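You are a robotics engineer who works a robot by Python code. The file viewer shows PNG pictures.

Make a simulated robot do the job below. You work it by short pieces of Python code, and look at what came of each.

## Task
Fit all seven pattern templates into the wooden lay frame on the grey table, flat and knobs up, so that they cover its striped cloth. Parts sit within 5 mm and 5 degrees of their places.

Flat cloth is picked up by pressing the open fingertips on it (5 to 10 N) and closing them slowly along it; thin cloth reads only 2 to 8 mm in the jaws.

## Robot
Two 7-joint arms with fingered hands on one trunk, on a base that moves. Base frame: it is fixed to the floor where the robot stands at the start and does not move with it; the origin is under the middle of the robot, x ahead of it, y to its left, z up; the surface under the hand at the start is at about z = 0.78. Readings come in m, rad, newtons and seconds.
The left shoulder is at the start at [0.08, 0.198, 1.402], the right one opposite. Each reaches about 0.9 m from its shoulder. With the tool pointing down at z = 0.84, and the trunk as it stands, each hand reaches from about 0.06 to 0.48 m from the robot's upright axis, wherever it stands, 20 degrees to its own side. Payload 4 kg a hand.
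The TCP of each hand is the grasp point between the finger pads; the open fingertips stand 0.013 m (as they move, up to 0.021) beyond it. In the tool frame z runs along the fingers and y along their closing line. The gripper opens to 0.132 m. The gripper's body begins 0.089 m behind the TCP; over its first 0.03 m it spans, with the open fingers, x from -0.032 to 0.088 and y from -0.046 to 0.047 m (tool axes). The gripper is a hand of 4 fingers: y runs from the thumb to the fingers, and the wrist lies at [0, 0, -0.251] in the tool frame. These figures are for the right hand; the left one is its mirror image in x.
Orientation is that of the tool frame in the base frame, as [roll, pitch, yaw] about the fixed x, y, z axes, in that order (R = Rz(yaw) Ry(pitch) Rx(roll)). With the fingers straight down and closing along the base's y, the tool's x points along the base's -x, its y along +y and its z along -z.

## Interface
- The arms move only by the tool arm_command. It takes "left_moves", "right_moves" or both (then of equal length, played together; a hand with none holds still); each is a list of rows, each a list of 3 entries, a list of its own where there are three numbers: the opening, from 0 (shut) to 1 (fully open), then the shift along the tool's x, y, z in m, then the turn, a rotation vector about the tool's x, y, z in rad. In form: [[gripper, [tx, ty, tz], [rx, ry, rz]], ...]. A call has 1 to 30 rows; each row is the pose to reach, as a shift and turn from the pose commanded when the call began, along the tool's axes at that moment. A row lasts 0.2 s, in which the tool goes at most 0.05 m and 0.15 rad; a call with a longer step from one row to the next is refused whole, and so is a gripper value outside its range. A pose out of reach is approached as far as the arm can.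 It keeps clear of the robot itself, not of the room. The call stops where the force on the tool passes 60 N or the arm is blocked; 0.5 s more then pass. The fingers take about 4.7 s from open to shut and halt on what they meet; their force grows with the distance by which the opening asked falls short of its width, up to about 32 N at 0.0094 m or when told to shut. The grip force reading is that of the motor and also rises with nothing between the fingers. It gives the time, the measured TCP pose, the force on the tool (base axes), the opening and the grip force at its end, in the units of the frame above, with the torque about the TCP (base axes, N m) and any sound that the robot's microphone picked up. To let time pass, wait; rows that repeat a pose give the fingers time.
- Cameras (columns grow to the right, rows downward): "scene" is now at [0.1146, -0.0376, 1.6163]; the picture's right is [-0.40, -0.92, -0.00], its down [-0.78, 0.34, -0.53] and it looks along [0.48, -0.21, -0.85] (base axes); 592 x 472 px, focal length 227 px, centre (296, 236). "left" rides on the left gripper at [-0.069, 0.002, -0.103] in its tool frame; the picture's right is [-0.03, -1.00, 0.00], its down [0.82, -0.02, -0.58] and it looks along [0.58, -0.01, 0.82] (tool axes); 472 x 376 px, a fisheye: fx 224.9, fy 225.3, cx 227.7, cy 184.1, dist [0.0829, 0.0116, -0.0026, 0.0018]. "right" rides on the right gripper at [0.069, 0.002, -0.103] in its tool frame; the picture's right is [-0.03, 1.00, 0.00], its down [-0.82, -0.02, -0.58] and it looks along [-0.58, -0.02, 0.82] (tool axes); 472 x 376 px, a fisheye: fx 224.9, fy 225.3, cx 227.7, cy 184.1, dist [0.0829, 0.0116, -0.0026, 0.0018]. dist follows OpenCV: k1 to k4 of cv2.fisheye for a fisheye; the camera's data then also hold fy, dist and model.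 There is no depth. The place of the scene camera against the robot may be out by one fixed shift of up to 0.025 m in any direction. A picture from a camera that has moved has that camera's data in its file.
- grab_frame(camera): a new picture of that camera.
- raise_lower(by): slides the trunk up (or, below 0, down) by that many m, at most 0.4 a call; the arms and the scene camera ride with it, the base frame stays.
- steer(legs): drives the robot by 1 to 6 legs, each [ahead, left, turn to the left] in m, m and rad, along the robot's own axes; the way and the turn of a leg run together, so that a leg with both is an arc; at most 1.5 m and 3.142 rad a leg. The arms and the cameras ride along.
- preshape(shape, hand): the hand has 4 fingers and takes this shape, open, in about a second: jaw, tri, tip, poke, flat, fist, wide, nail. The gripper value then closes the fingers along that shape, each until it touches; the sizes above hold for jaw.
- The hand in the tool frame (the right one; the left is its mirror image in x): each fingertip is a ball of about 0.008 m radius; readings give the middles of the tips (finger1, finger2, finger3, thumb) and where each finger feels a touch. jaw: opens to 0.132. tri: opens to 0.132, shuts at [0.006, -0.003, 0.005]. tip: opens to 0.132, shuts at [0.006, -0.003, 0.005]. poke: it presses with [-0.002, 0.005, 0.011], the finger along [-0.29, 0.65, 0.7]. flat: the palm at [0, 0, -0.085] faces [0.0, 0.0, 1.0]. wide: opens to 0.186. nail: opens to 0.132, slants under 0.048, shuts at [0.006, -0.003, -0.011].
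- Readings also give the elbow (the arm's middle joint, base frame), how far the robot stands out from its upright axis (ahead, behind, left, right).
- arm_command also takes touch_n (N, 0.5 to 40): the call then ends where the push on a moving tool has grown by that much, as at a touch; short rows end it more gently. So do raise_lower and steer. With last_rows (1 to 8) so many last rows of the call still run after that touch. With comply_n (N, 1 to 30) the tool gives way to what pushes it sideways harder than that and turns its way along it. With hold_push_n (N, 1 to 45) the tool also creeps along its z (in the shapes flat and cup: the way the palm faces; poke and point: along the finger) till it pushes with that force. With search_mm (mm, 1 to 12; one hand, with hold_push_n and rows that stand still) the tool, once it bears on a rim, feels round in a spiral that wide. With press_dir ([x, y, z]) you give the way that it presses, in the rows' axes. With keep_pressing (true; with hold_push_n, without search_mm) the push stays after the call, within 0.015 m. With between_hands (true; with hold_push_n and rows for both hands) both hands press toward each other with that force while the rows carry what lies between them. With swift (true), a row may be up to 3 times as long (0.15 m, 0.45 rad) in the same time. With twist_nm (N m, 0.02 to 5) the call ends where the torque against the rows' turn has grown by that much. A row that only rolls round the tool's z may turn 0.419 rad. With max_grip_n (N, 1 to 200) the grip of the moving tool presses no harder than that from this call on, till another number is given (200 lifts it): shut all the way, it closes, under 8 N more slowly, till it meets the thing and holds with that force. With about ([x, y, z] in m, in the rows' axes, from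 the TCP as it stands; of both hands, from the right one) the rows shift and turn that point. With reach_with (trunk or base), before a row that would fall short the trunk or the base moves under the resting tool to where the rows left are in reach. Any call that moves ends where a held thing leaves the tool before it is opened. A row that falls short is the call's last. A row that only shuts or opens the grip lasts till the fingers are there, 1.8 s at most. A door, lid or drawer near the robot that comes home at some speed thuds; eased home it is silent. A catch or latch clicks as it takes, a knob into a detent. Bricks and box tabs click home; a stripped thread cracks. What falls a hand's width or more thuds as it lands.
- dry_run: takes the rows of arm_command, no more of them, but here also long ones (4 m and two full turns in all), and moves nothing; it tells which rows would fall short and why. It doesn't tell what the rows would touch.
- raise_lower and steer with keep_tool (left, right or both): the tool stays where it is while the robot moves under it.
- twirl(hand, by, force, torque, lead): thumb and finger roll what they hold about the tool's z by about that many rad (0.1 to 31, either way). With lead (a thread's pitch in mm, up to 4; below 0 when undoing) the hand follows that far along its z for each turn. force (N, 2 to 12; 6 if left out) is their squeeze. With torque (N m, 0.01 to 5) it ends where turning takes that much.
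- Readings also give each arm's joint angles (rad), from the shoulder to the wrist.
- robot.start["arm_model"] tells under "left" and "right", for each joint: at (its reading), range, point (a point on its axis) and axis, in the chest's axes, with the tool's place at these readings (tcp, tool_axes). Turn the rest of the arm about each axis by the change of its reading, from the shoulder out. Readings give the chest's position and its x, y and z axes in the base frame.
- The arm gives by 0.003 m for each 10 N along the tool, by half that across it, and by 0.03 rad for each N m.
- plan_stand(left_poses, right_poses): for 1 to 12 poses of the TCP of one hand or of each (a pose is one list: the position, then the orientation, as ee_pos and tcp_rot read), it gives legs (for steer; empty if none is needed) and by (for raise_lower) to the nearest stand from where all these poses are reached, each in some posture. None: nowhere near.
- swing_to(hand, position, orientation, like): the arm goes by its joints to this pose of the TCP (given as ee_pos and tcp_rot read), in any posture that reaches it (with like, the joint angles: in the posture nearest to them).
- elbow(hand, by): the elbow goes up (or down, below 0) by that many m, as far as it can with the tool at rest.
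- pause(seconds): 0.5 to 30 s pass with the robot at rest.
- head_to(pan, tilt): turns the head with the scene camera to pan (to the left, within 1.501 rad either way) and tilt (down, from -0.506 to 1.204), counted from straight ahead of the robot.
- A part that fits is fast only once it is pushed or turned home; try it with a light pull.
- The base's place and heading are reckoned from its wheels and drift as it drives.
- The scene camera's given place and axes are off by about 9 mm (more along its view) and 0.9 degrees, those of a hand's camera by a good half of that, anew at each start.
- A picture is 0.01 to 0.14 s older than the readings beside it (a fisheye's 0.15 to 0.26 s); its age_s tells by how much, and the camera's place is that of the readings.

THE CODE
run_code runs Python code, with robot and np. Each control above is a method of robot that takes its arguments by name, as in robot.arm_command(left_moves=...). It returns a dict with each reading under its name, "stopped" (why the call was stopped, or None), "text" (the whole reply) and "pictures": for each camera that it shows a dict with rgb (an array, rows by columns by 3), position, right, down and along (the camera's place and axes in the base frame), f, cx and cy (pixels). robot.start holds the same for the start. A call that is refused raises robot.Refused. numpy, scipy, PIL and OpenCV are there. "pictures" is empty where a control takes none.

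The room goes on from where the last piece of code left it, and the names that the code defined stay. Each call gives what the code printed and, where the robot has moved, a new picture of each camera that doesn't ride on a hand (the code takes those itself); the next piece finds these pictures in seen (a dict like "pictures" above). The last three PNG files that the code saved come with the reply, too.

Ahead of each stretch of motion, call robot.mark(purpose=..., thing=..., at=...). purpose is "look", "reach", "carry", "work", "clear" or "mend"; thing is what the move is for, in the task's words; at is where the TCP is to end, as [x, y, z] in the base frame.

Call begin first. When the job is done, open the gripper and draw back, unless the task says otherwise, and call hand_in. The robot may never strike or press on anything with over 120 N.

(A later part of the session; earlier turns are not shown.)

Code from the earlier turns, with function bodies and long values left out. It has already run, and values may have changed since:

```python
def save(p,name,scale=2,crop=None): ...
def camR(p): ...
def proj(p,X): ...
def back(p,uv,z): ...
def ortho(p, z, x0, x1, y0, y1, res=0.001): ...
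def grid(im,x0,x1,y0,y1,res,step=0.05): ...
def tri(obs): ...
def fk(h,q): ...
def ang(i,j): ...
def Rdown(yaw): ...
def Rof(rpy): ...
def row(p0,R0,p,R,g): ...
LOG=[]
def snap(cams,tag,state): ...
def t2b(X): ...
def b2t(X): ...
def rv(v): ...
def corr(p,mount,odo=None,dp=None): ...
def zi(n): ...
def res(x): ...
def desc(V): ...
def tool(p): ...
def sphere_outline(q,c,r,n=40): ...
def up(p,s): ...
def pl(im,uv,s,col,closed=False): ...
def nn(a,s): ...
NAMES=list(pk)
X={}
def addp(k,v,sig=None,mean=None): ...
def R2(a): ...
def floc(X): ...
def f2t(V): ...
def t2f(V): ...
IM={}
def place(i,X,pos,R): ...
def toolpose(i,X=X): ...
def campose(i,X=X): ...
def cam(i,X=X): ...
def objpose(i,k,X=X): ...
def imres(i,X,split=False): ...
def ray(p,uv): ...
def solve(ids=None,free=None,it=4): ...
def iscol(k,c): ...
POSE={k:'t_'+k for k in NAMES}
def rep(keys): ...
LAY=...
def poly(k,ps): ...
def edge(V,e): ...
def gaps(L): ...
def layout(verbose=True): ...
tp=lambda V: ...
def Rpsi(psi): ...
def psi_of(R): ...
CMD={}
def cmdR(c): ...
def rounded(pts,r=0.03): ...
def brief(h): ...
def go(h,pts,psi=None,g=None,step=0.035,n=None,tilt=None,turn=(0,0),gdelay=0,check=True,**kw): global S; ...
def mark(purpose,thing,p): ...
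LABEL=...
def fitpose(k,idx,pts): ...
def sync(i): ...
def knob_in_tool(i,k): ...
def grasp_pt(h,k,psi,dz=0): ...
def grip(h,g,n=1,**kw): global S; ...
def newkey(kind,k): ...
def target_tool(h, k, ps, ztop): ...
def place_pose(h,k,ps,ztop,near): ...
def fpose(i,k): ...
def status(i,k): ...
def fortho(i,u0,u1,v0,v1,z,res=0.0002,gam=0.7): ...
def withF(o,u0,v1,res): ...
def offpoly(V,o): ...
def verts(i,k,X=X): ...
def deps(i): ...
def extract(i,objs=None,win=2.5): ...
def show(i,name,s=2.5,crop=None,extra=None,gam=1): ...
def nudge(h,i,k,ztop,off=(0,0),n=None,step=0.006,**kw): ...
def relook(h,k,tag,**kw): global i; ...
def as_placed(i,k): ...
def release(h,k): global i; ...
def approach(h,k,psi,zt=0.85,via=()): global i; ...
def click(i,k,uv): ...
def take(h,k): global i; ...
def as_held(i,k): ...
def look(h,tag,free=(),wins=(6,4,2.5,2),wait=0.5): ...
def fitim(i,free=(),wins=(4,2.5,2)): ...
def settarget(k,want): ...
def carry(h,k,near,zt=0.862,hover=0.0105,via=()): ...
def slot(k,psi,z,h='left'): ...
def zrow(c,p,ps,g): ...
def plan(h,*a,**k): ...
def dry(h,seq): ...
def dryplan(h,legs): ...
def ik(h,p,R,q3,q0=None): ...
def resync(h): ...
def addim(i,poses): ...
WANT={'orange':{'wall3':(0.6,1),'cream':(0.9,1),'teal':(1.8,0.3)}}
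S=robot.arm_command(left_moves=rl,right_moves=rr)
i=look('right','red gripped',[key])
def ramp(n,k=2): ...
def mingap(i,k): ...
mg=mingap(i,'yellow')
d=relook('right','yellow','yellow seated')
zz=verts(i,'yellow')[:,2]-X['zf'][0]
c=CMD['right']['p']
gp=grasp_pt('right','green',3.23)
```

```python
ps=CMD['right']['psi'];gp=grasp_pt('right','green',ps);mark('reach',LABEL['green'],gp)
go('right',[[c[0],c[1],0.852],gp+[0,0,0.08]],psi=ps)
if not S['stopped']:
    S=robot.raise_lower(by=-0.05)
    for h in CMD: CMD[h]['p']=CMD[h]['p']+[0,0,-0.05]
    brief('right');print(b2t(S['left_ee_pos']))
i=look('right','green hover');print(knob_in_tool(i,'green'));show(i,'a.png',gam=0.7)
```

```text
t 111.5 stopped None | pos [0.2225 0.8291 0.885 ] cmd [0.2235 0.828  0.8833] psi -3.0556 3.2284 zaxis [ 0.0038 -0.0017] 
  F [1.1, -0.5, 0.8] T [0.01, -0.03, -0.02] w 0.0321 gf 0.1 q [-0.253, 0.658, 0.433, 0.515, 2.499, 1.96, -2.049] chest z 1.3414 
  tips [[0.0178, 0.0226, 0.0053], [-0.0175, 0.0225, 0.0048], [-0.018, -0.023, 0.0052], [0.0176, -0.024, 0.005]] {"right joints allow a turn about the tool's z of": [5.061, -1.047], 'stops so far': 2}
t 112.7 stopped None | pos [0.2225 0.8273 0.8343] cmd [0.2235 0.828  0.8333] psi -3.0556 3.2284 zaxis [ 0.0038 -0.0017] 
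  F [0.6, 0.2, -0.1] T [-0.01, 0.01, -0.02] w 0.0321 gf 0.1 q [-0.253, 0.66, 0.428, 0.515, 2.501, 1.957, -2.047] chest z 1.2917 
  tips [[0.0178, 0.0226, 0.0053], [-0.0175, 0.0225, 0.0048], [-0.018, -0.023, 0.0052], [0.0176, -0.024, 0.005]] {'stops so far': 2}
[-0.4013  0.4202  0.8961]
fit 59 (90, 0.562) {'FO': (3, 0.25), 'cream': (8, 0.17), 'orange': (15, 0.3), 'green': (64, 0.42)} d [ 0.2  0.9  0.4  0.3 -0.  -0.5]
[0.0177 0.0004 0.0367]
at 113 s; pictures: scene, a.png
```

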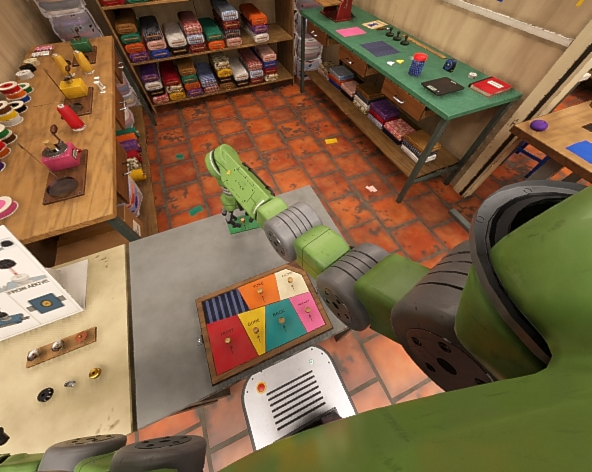

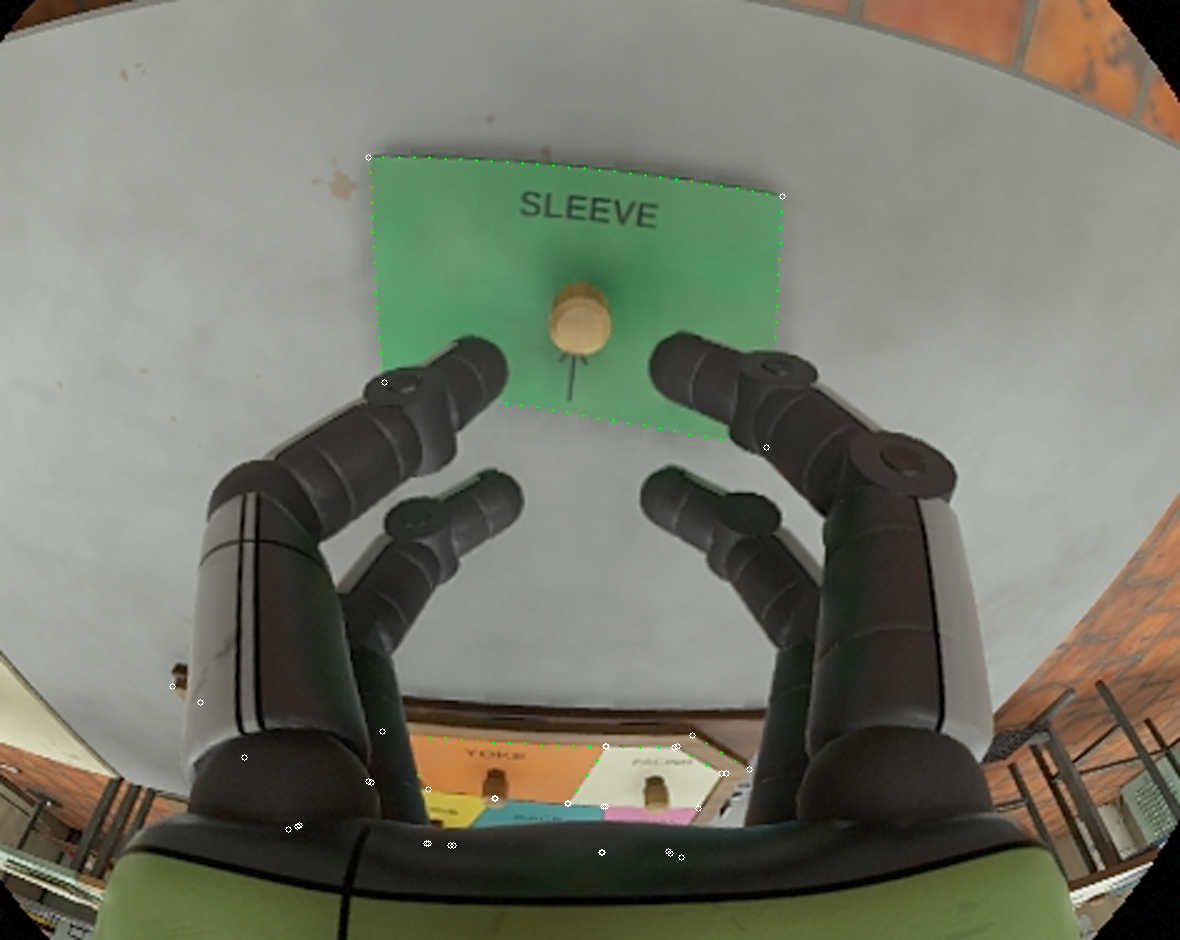

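```python
LABEL['green']='green SLEEVE template'
click(i,'green',(580,325));print(solve(it=3));print(knob_in_tool(i,'green'))
ok=take('right','green');show(i,'b.png')
WANT['green']={'wall3':(0.9,1),'wall4':(0.9,1),'red':(2.1,0.7),'yellow':(2.0,0.5),'orange':(1.7,1)}
if ok and S['right_touch'][0] and S['right_touch'][3]:
    print(solve(it=2));layout(False);settarget('green',WANT['green'])
    carry('right','green',3.25,hover=0.011)
show(i,'a.png',gam=0.7)
```

```text
(10147, 0.202)
[0.018  0.0002 0.0366]
t 114.3 stopped None | pos [0.223  0.8285 0.8018] cmd [0.2233 0.8286 0.8033] psi -3.0556 3.2284 zaxis [ 0.0038 -0.0017] 
  F [0.2, -0.7, -0.4] T [0.01, 0.0, -0.03] w 0.0321 gf 0.0 q [-0.251, 0.717, 0.309, 0.487, 2.564, 1.829, -1.984] chest z 1.2917 
  tips [[0.0178, 0.0226, 0.0053], [-0.0175, 0.0225, 0.0048], [-0.018, -0.023, 0.0052], [0.0176, -0.024, 0.005]] {"right joints allow a turn about the tool's z of": [4.887, -1.047], 'stops so far': 2}
fit 60 (60, 0.218) {'green': (60, 0.15)} d [-0.8 -0.7 -0.6 -0.6  0.6 -1.2]
knob offset [ 0.5  0.3 -0.6]
t 116.5 stopped None | pos [0.223  0.8284 0.8014] cmd [0.2233 0.8286 0.8033] psi -3.0556 3.2284 zaxis [ 0.0039 -0.0037] 
  F [0.2, 0.1, 0.4] T [0.0, 0.02, 0.02] w 0.0077 gf 14.1 q [-0.251, 0.716, 0.309, 0.487, 2.564, 1.829, -1.984] chest z 1.2917 
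  tips [[0.017, 0.0127, 0.0052], [-0.0173, 0.0044, 0.0055], [-0.0177, -0.0048, 0.0051], [0.0183, -0.0129, 0.0047]] {'left_mean force': [0.06, 0.08, 0.19], 'right_mean force': [0.04, -0.06, -0.18], 'right_touch': [[0.0178, 0.0078, 0.0061], None, None, [0.0186, -0.0081, 0.0053]], "right joints allow a turn about the tool's z of": [4.887, -1.047], 'stops so far': 2}
fit 61 (64, 0.175) {'green': (64, 0.12)} d [ 0. -0.  0. -0. -0. -0.]
h42_green [   18.21    -0.61    16.51    -1.68    -3.49 -1682.82] +- [0.06 0.22 0.17 8.8  5.22 1.62]
(10271, 0.202)
wall gap, piece gap [0.9891 1.2053] rms 0.06488486404190198
target green [-0.11  0.07 -0.01] {'green-wall4': [1.0, 0.8], 'green-wall3': [1.0, 1.0], 'green-orange': [1.8, 1.6], 'red-green': [2.4, 2.1], 'yellow-green': [2.2, 1.8]}
[0.0763 0.5457 0.8222] 3.2747880091681036
t 120.1 stopped None | pos [0.076  0.5461 0.8215] cmd [0.0763 0.5457 0.8222] psi -3.0106 3.2748 zaxis [-0.    -0.003] 
  F [0.1, 1.1, 0.0] T [0.03, 0.0, -0.04] w 0.0077 gf 14.0 q [-0.808, -0.251, 0.949, 1.152, 2.267, 2.349, -1.773] chest z 1.2932 
  tips [[0.017, 0.0127, 0.0052], [-0.0173, 0.0044, 0.0055], [-0.0177, -0.0048, 0.0051], [0.019, -0.0125, 0.0047]] {'right_touch': [[0.0183, 0.0068, 0.0052], None, None, [0.0194, -0.0083, 0.0056]], "right joints allow a turn about the tool's z of": [5.061, -1.396], 'stops so far': 2}
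fit 62 (262, 0.258) {'FO': (61, 0.09), 'yellow': (10, 0.37), 'pink': (21, 0.42), 'cream': (28, 0.18), 'orange': (41, 0.25), 'green': (63, 0.15), 'red': (24, 0.21), 'teal': (14, 1.03)} d [-1.3 -0.7  2.6 -0.3  2.2 -2.8]
h43_green [   18.52    -0.57    16.45    -6.8      3.09 -1686.96] +- [0.06 0.22 0.17 8.5  5.46 1.61]
green err mm [ 1.15 -0.48] deg -0.46 corner z-rim [14.  15.2 14.5 13.6] {'green-wall4': [2.4, 1.7], 'green-wall3': [1.9, 1.0], 'green-orange': [1.2, 0.4], 'red-green': [1.8, 2.1], 'yellow-green': [1.2, 1.2]}
at 120 s; pictures: scene, b.png, a.png
```

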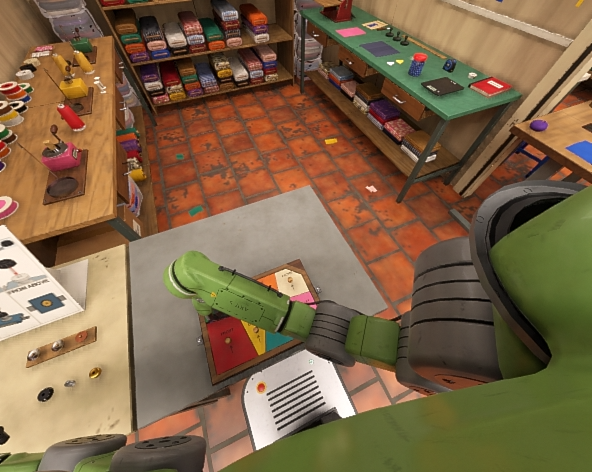

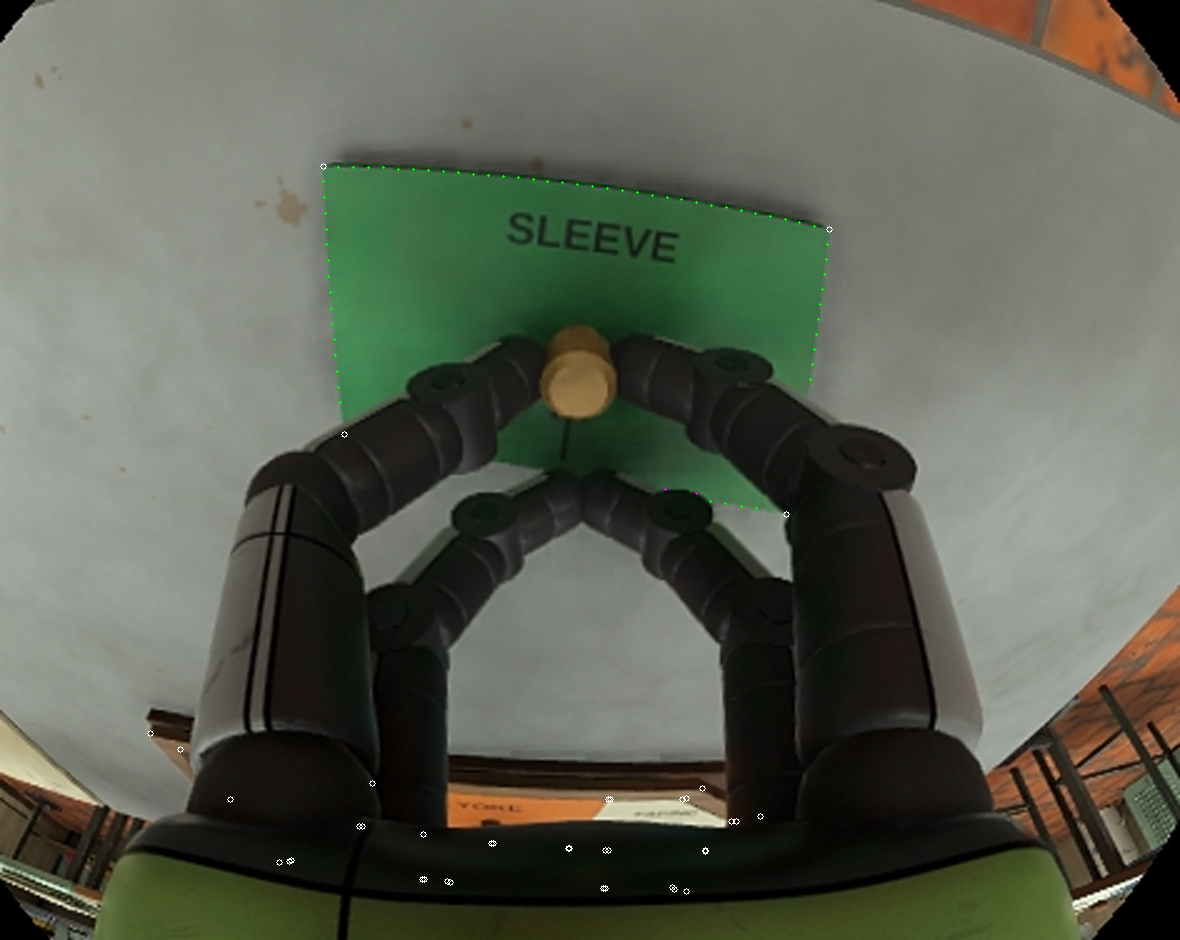

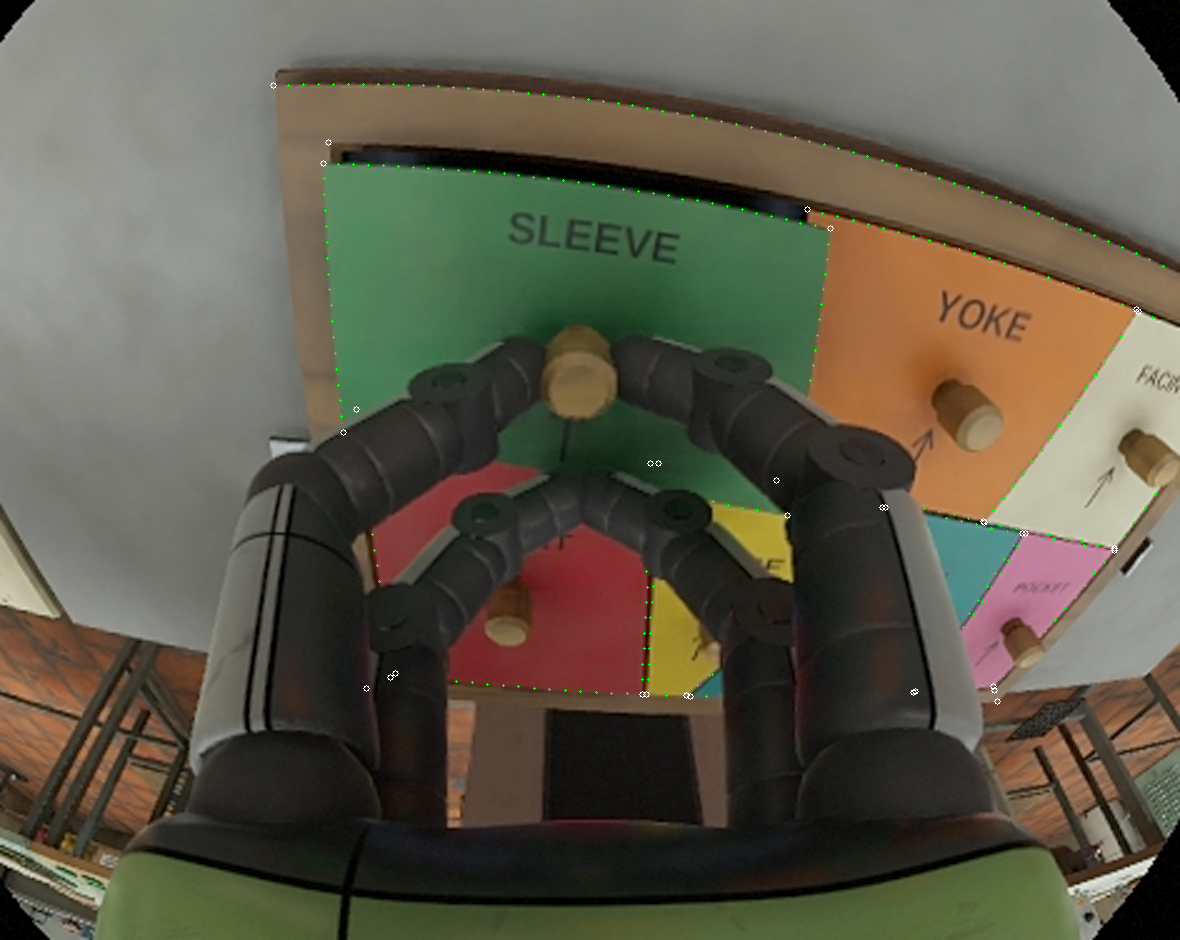

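```python
d=status(i,'green')
nudge('right',i,'green',objpose(i,'green')[0][2]-0.0045,off=tuple(0.55*d[:2]),step=0.004)
d=relook('right','green','green low');mg=mingap(i,'green');print(mg)
if mg[0]>0.0005 and mg[1]>-0.0007:
    nudge('right',i,'green',X['zf'][0]-0.0002,off=tuple(0.3*d[:2]),step=0.004,touch_n=4)
    d=relook('right','green','green in')
show(i,'a.png',gam=0.7)
```

```text
green err mm [ 1.15 -0.48] deg -0.46 corner z-rim [14.  15.2 14.5 13.6] {'green-wall4': [2.4, 1.7], 'green-wall3': [1.9, 1.0], 'green-orange': [1.2, 0.4], 'red-green': [1.8, 2.1], 'yellow-green': [1.2, 1.2]}
t 121.1 stopped None | pos [0.077  0.5457 0.8174] cmd [0.077  0.5451 0.8208] psi -3.0016 3.2828 zaxis [ 0.0002 -0.004 ] 
  F [-0.1, 0.6, 0.1] T [0.03, 0.0, -0.01] w 0.0077 gf 13.4 q [-0.808, -0.246, 0.937, 1.15, 2.279, 2.335, -1.77] chest z 1.2932 
  tips [[0.017, 0.0127, 0.0052], [-0.0173, 0.0044, 0.0055], [-0.0177, -0.0048, 0.0051], [0.019, -0.0125, 0.0047]] {'right_touch': [[0.0187, 0.0068, 0.0053], None, None, [0.0191, -0.0075, 0.0049]], "right joints allow a turn about the tool's z of": [5.061, -1.396], 'stops so far': 2}
fit 63 (262, 0.24) {'FO': (61, 0.09), 'yellow': (11, 0.19), 'pink': (18, 0.4), 'cream': (27, 0.18), 'orange': (42, 0.22), 'green': (64, 0.17), 'teal': (15, 1.03), 'red': (24, 0.2)} d [-0.7 -0.3  0.8  0.4  0.1 -1. ]
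h44_green [   18.42    -0.52    16.55    -7.78     3.92 -1687.5 ] +- [0.05 0.19 0.16 7.64 4.83 1.47]
green err mm [ 0.72 -0.6 ] deg 0.05 corner z-rim [6.6 7.8 7.  6. ] {'green-wall4': [1.6, 1.6], 'green-wall3': [1.5, 1.6], 'green-orange': [1.1, 1.1], 'red-green': [1.9, 1.5], 'yellow-green': [1.7, 1.3]}
(np.float64(0.0010835787770664181), np.float64(0.0015257199464428772))
t 122.3 stopped None | pos [0.0766 0.545  0.8087] cmd [0.0766 0.5453 0.81  ] psi -3.0016 3.2819 zaxis [ 0.0002 -0.004 ] 
  F [0.5, 0.5, -0.2] T [-0.02, 0.01, 0.0] w 0.0077 gf 13.9 q [-0.808, -0.239, 0.911, 1.15, 2.3, 2.304, -1.749] chest z 1.2932 
  tips [[0.017, 0.0127, 0.0052], [-0.0173, 0.0044, 0.0055], [-0.0177, -0.0048, 0.0051], [0.019, -0.013, 0.0036]] {'right_touch': [[0.0181, 0.0085, 0.0053], None, None, [0.0187, -0.0079, 0.0042]], "right joints allow a turn about the tool's z of": [4.887, -1.396], 'stops so far': 2}
fit 64 (299, 0.248) {'FT': (16, 0.12), 'FO': (78, 0.13), 'yellow': (12, 0.21), 'pink': (18, 0.36), 'cream': (27, 0.08), 'orange': (43, 0.2), 'green': (64, 0.15), 'teal': (16, 1.17), 'red': (25, 0.33)} d [-1.3 -0.4  0.6  0.9  0.2 -0.2]
h45_green [   18.31    -0.55    16.48    -4.9     -3.98 -1688.55] +- [0.05 0.16 0.12 6.48 4.02 1.33]
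green err mm [ 0.61 -0.2 ] deg -0.01 corner z-rim [-0.8 -0.3 -0.3 -0.7] {'green-wall4': [1.6, 1.4], 'green-wall3': [1.2, 1.2], 'green-orange': [1.2, 1.1], 'red-green': [2.3, 1.9], 'yellow-green': [2.0, 1.7]}
at 122 s; pictures: scene, a.png
```

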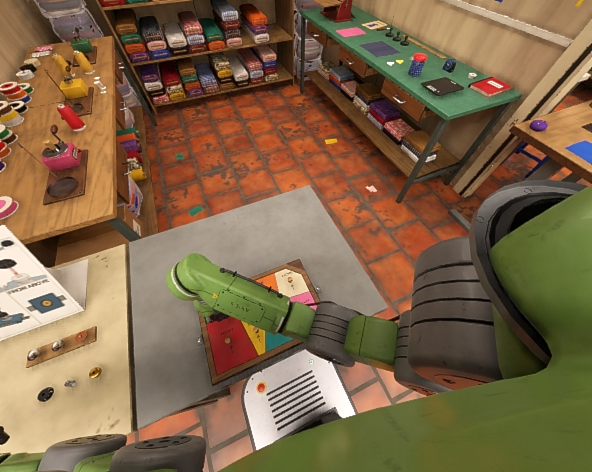

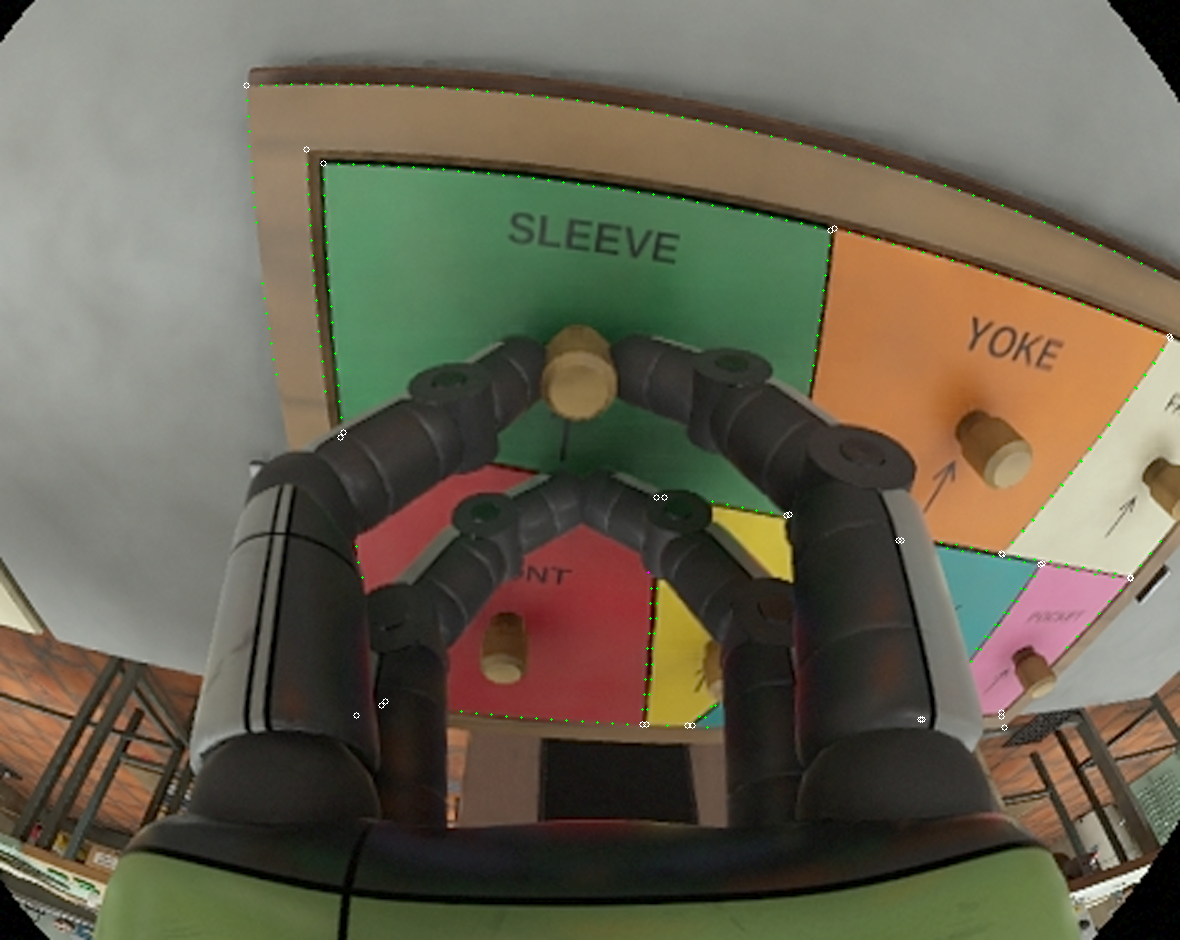

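```python
release('right','green')
mark('clear','pattern templates in the lay frame',CMD['right']['p']+[0,0,0.11])
S=robot.raise_lower(by=0.11)
for h in CMD: CMD[h]['p']=CMD[h]['p']+[0,0,0.11]
brief('right')
i=look('right','above all');show(i,'a.png',gam=0.8)
```

```text
t 123.5 stopped None | pos [0.0767 0.545  0.8085] cmd [0.0766 0.5453 0.81  ] psi -3.0016 3.2819 zaxis [ 0.0002 -0.004 ] 
  F [-0.6, -0.4, 0.4] T [0.03, -0.02, -0.03] w 0.0293 gf 0.0 q [-0.808, -0.239, 0.911, 1.152, 2.3, 2.304, -1.749] chest z 1.2932 
  tips [[0.0172, 0.0227, 0.005], [-0.0179, 0.0221, 0.0064], [-0.0176, -0.022, 0.0058], [0.0189, -0.0237, 0.0052]] {'left_mean force': [-0.18, -0.21, 0.1], 'right_mean force': [0.11, 0.14, 0.04], "right joints allow a turn about the tool's z of": [4.887, -1.396], 'stops so far': 2}
fit 65 (352, 0.358) {'F': (28, 1.34), 'FT': (16, 0.29), 'FO': (79, 0.15), 'yellow': (20, 0.38), 'pink': (16, 0.31), 'cream': (26, 0.11), 'orange': (53, 0.38), 'green': (63, 0.24), 'teal': (15, 0.67), 'red': (36, 0.28)} d [-1.2 -0.2 -0.1  0.7  0.4 -0.2]
green err mm [ 0.67 -0.19] deg -0.06 corner z-rim [-0.9 -0.9 -0.9 -0.9] {'green-wall4': [1.7, 1.5], 'green-wall3': [1.2, 1.1], 'green-orange': [1.2, 1.0], 'red-green': [2.3, 2.0], 'yellow-green': [2.0, 1.7]}
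t 125.3 stopped None | pos [0.0767 0.5457 0.9185] cmd [0.0766 0.5453 0.92  ] psi -3.0016 3.2819 zaxis [ 0.0002 -0.004 ] 
  F [-0.5, 0.3, 0.0] T [0.01, -0.02, 0.0] w 0.0296 gf 0.1 q [-0.808, -0.255, 0.955, 1.121, 2.304, 2.299, -1.747] chest z 1.3978 
  tips [[0.0172, 0.0227, 0.005], [-0.0172, 0.0231, 0.006], [-0.0181, -0.0234, 0.0051], [0.0193, -0.0226, 0.0046]] {'stops so far': 2}
fit 66 (274, 0.423) {'F': (18, 0.88), 'FO': (53, 0.16), 'yellow': (19, 0.28), 'pink': (11, 0.62), 'cream': (32, 0.13), 'orange': (41, 0.37), 'green': (53, 0.41), 'teal': (10, 1.1), 'red': (37, 0.28)} d [-1.1 -1.   0.   1.6  0.  -1.8]
at 125 s; pictures: scene, a.png
```

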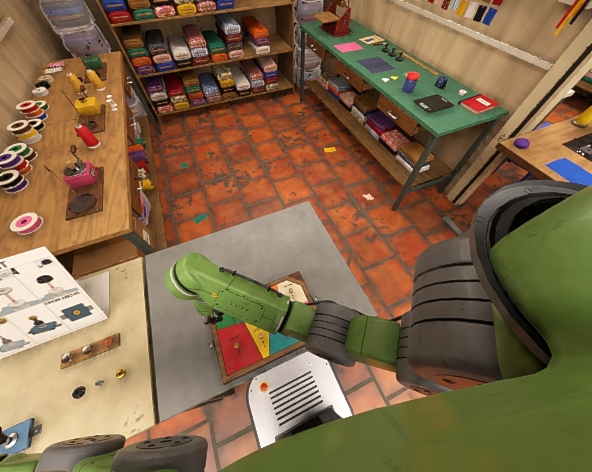

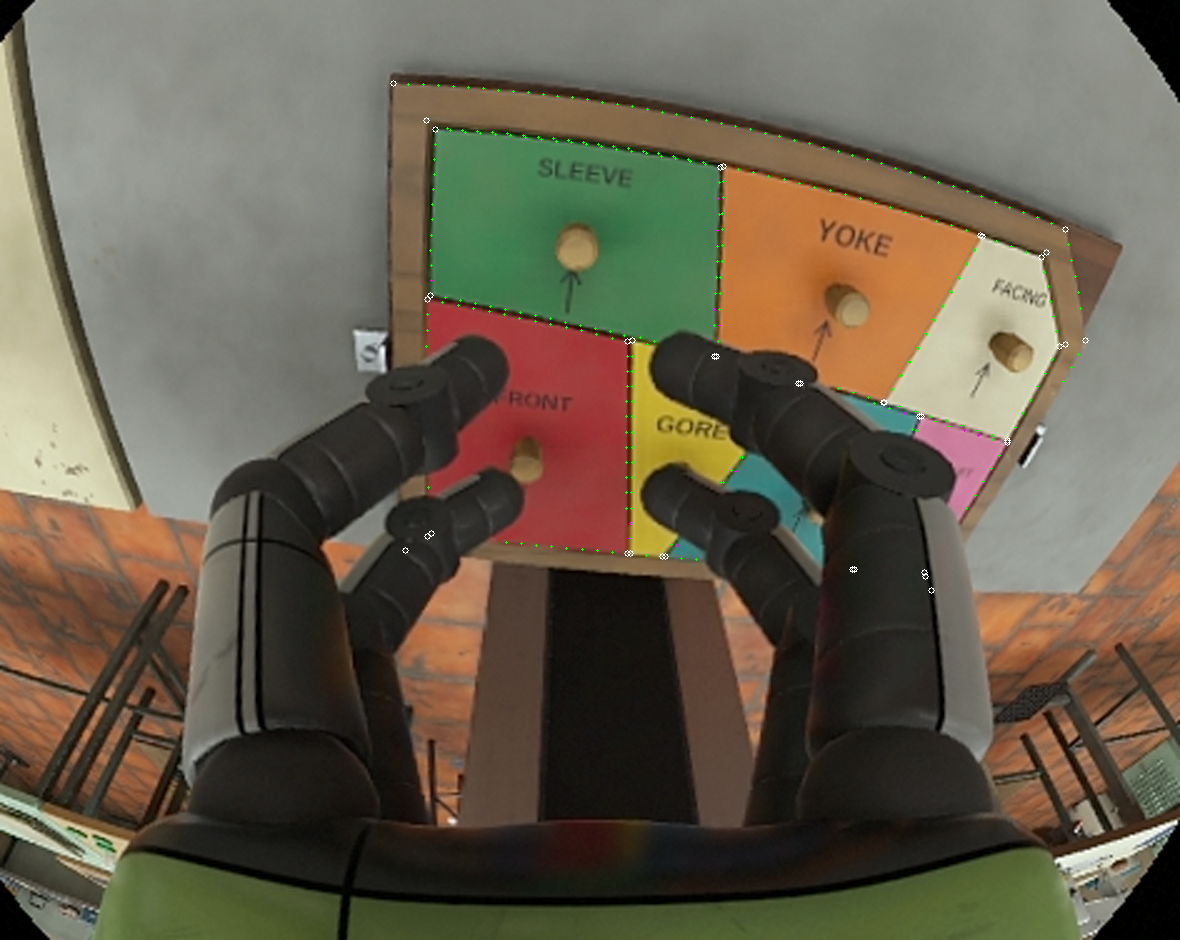

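```python
end=np.array([0.46,0.60,0.99]);mark('clear','pattern templates in the lay frame',end)
rr,nr=plan('right',[[0.25,0.61,0.975],end],psi=2.05,g=1.0,n=17)
rl=[[1.0,[0,0,0],[0,0,0]]]*len(rr)
d=robot.dry_run(left_moves=rl,right_moves=rr)['text'];assert d.startswith('every row'),d
S=robot.arm_command(left_moves=rl,right_moves=rr);CMD['right']=nr;brief('right');print(S['left_grip_width'])
i0=i;i=look('right','final');i2=look('left','final')
print(solve(it=2));layout(False)
keys=[]
for k in NAMES:
    v=X[POSE[k]];key=newkey('g',k);addp(key,[v[0],v[1],X['zf'][0],0,0,v[2]],[0.005,0.005,0.003,0.05,0.05,0.05]);keys.append(key)
    for j in (65,i0,i): IM[j]['poses'][k]=key
print(solve([65,i0,i],keys,it=6))
for k in NAMES:
    d=fpose(i,k)-LAY[k];d[2]=(d[2]+np.pi)%(2*np.pi)-np.pi;print(k,'off mm',np.round(d[:2]*1000,1),'deg',np.degrees(d[2]).round(2),'corner z - rim',np.round((verts(i,k)[:,2]-X['zr'][0])*1000,1))
save(LOG[i],'a.png',2.5)
Ps=robot.grab_frame(camera='scene')['pictures']['scene'];save(Ps,'b.png',6,(180,250,360,400))
```

```text
t 129.1 stopped None | pos [0.4595 0.6007 0.9903] cmd [0.46 0.6  0.99] psi 2.0506 2.05 zaxis [-0.0007  0.0014] 
  F [0.7, 0.9, -0.2] T [0.0, 0.01, 0.0] w 0.1307 gf 0.0 q [0.283, -0.564, 1.29, 1.253, 2.08, 2.602, -1.833] chest z 1.3979 
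  tips [[0.0179, 0.074, 0.0047], [-0.0181, 0.0742, 0.005], [-0.0175, -0.074, 0.0043], [0.0192, -0.0739, 0.005]] {"left joints allow a turn about the tool's z of": [1.047, -5.236], "right joints allow a turn about the tool's z of": [5.061, -1.222], 'stops so far': 2}
0.1322
fit 67 (165, 0.517) {'F': (3, 0.08), 'FO': (25, 0.27), 'yellow': (17, 0.22), 'pink': (21, 0.46), 'cream': (21, 0.17), 'orange': (21, 0.22), 'green': (15, 0.44), 'teal': (24, 0.46), 'red': (18, 0.59)} d [-0.8  1.3 -0.6  0.1 -0.2 -0.1]
fit 68 (62, 0.425) {'FT': (3, 0.52), 'yellow': (9, 0.3), 'pink': (4, 0.65), 'cream': (4, 0.24), 'orange': (9, 0.28), 'green': (8, 0.45), 'teal': (8, 0.08), 'red': (17, 0.34)} d [-0.  -0.2 -0.3  1.2  0.1  0.4]
(11947, 0.216)
wall gap, piece gap [0.9265 1.2363] rms 0.0723132165496896
(791, 0.278)
yellow off mm [ 0.1 -0.8] deg -0.28 corner z - rim [-1.3 -0.9 -0.7 -0.8]
pink off mm [ 0.7 -0.9] deg -0.12 corner z - rim [-0.9 -0.9 -0.9 -0.9]
cream off mm [-0.1 -0.2] deg 0.07 corner z - rim [-0.7 -0.7 -0.9 -0.9 -0.7]
orange off mm [0.8 0.1] deg -0.05 corner z - rim [-0.8 -1.1 -1.  -0.8]
green off mm [ 0.6 -0.1] deg -0.07 corner z - rim [-0.9 -0.6 -0.9 -1.1]
teal off mm [ 0.4 -1.1] deg 0.08 corner z - rim [-0.6 -1.6 -1.3 -0.7]
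red off mm [-0.7 -0.9] deg -0.26 corner z - rim [-0.6 -0.5 -1.2 -1.1]
at 129 s; pictures: scene, a.png, b.png
```

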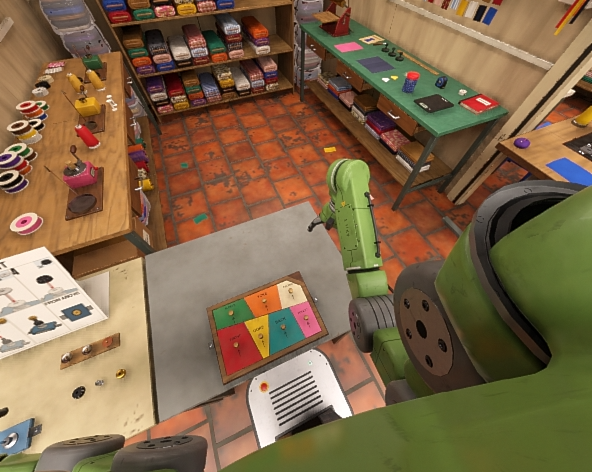

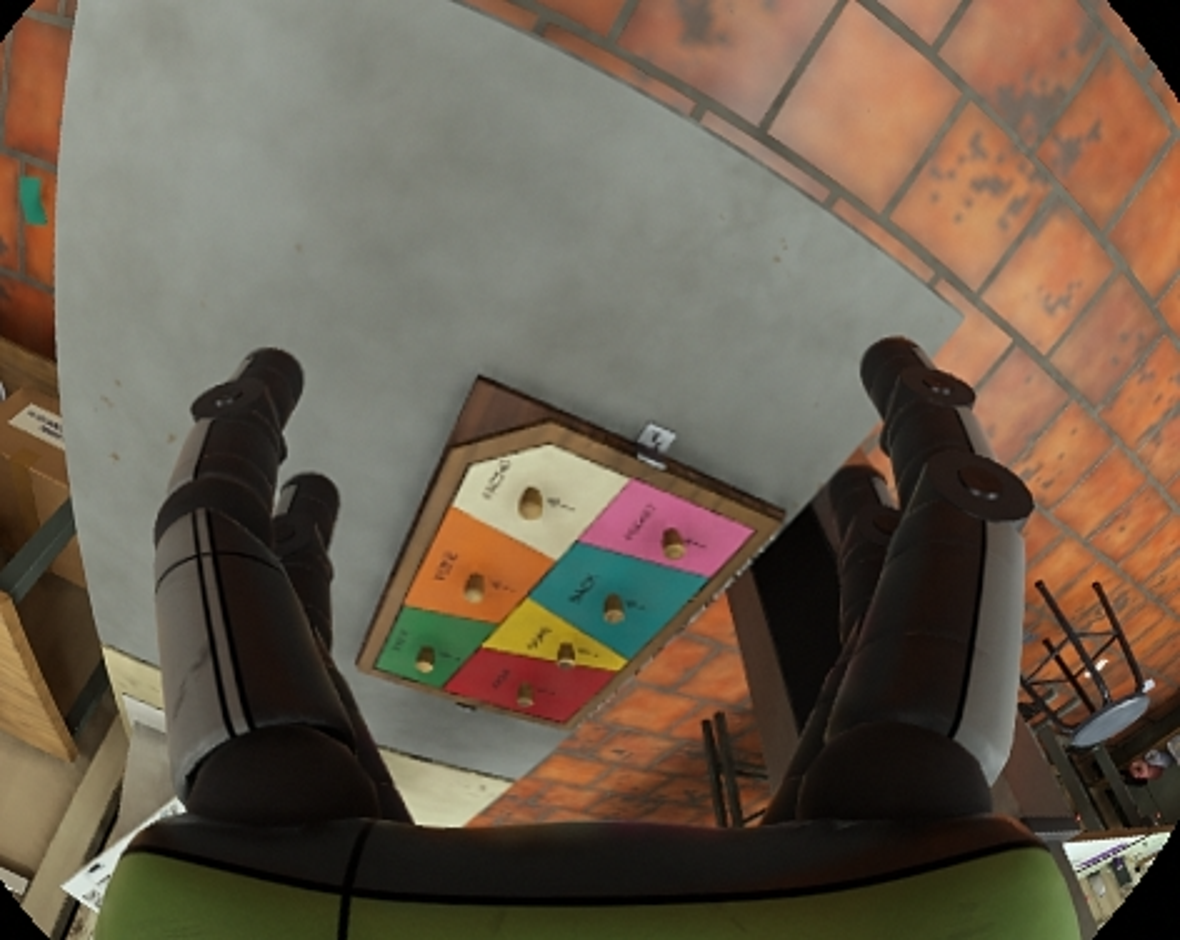

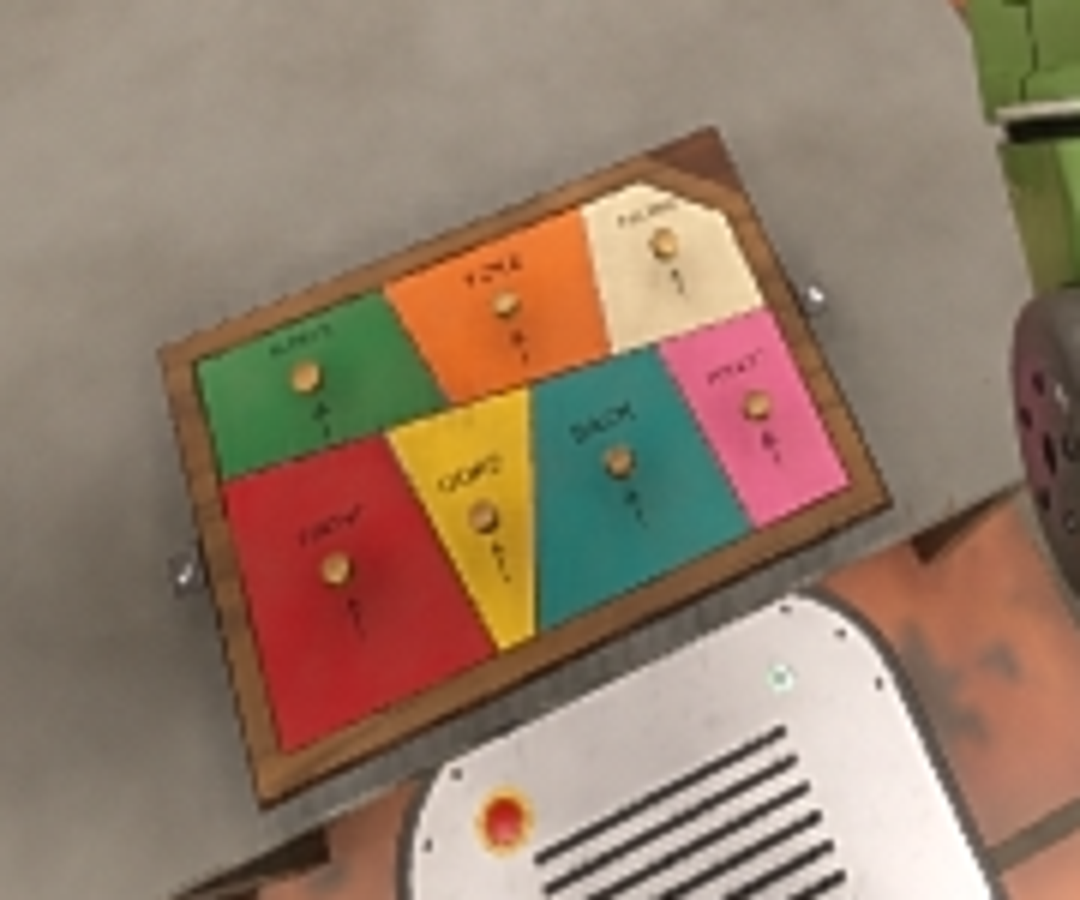

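Request:
hand_in()

```text
Handed in.
```

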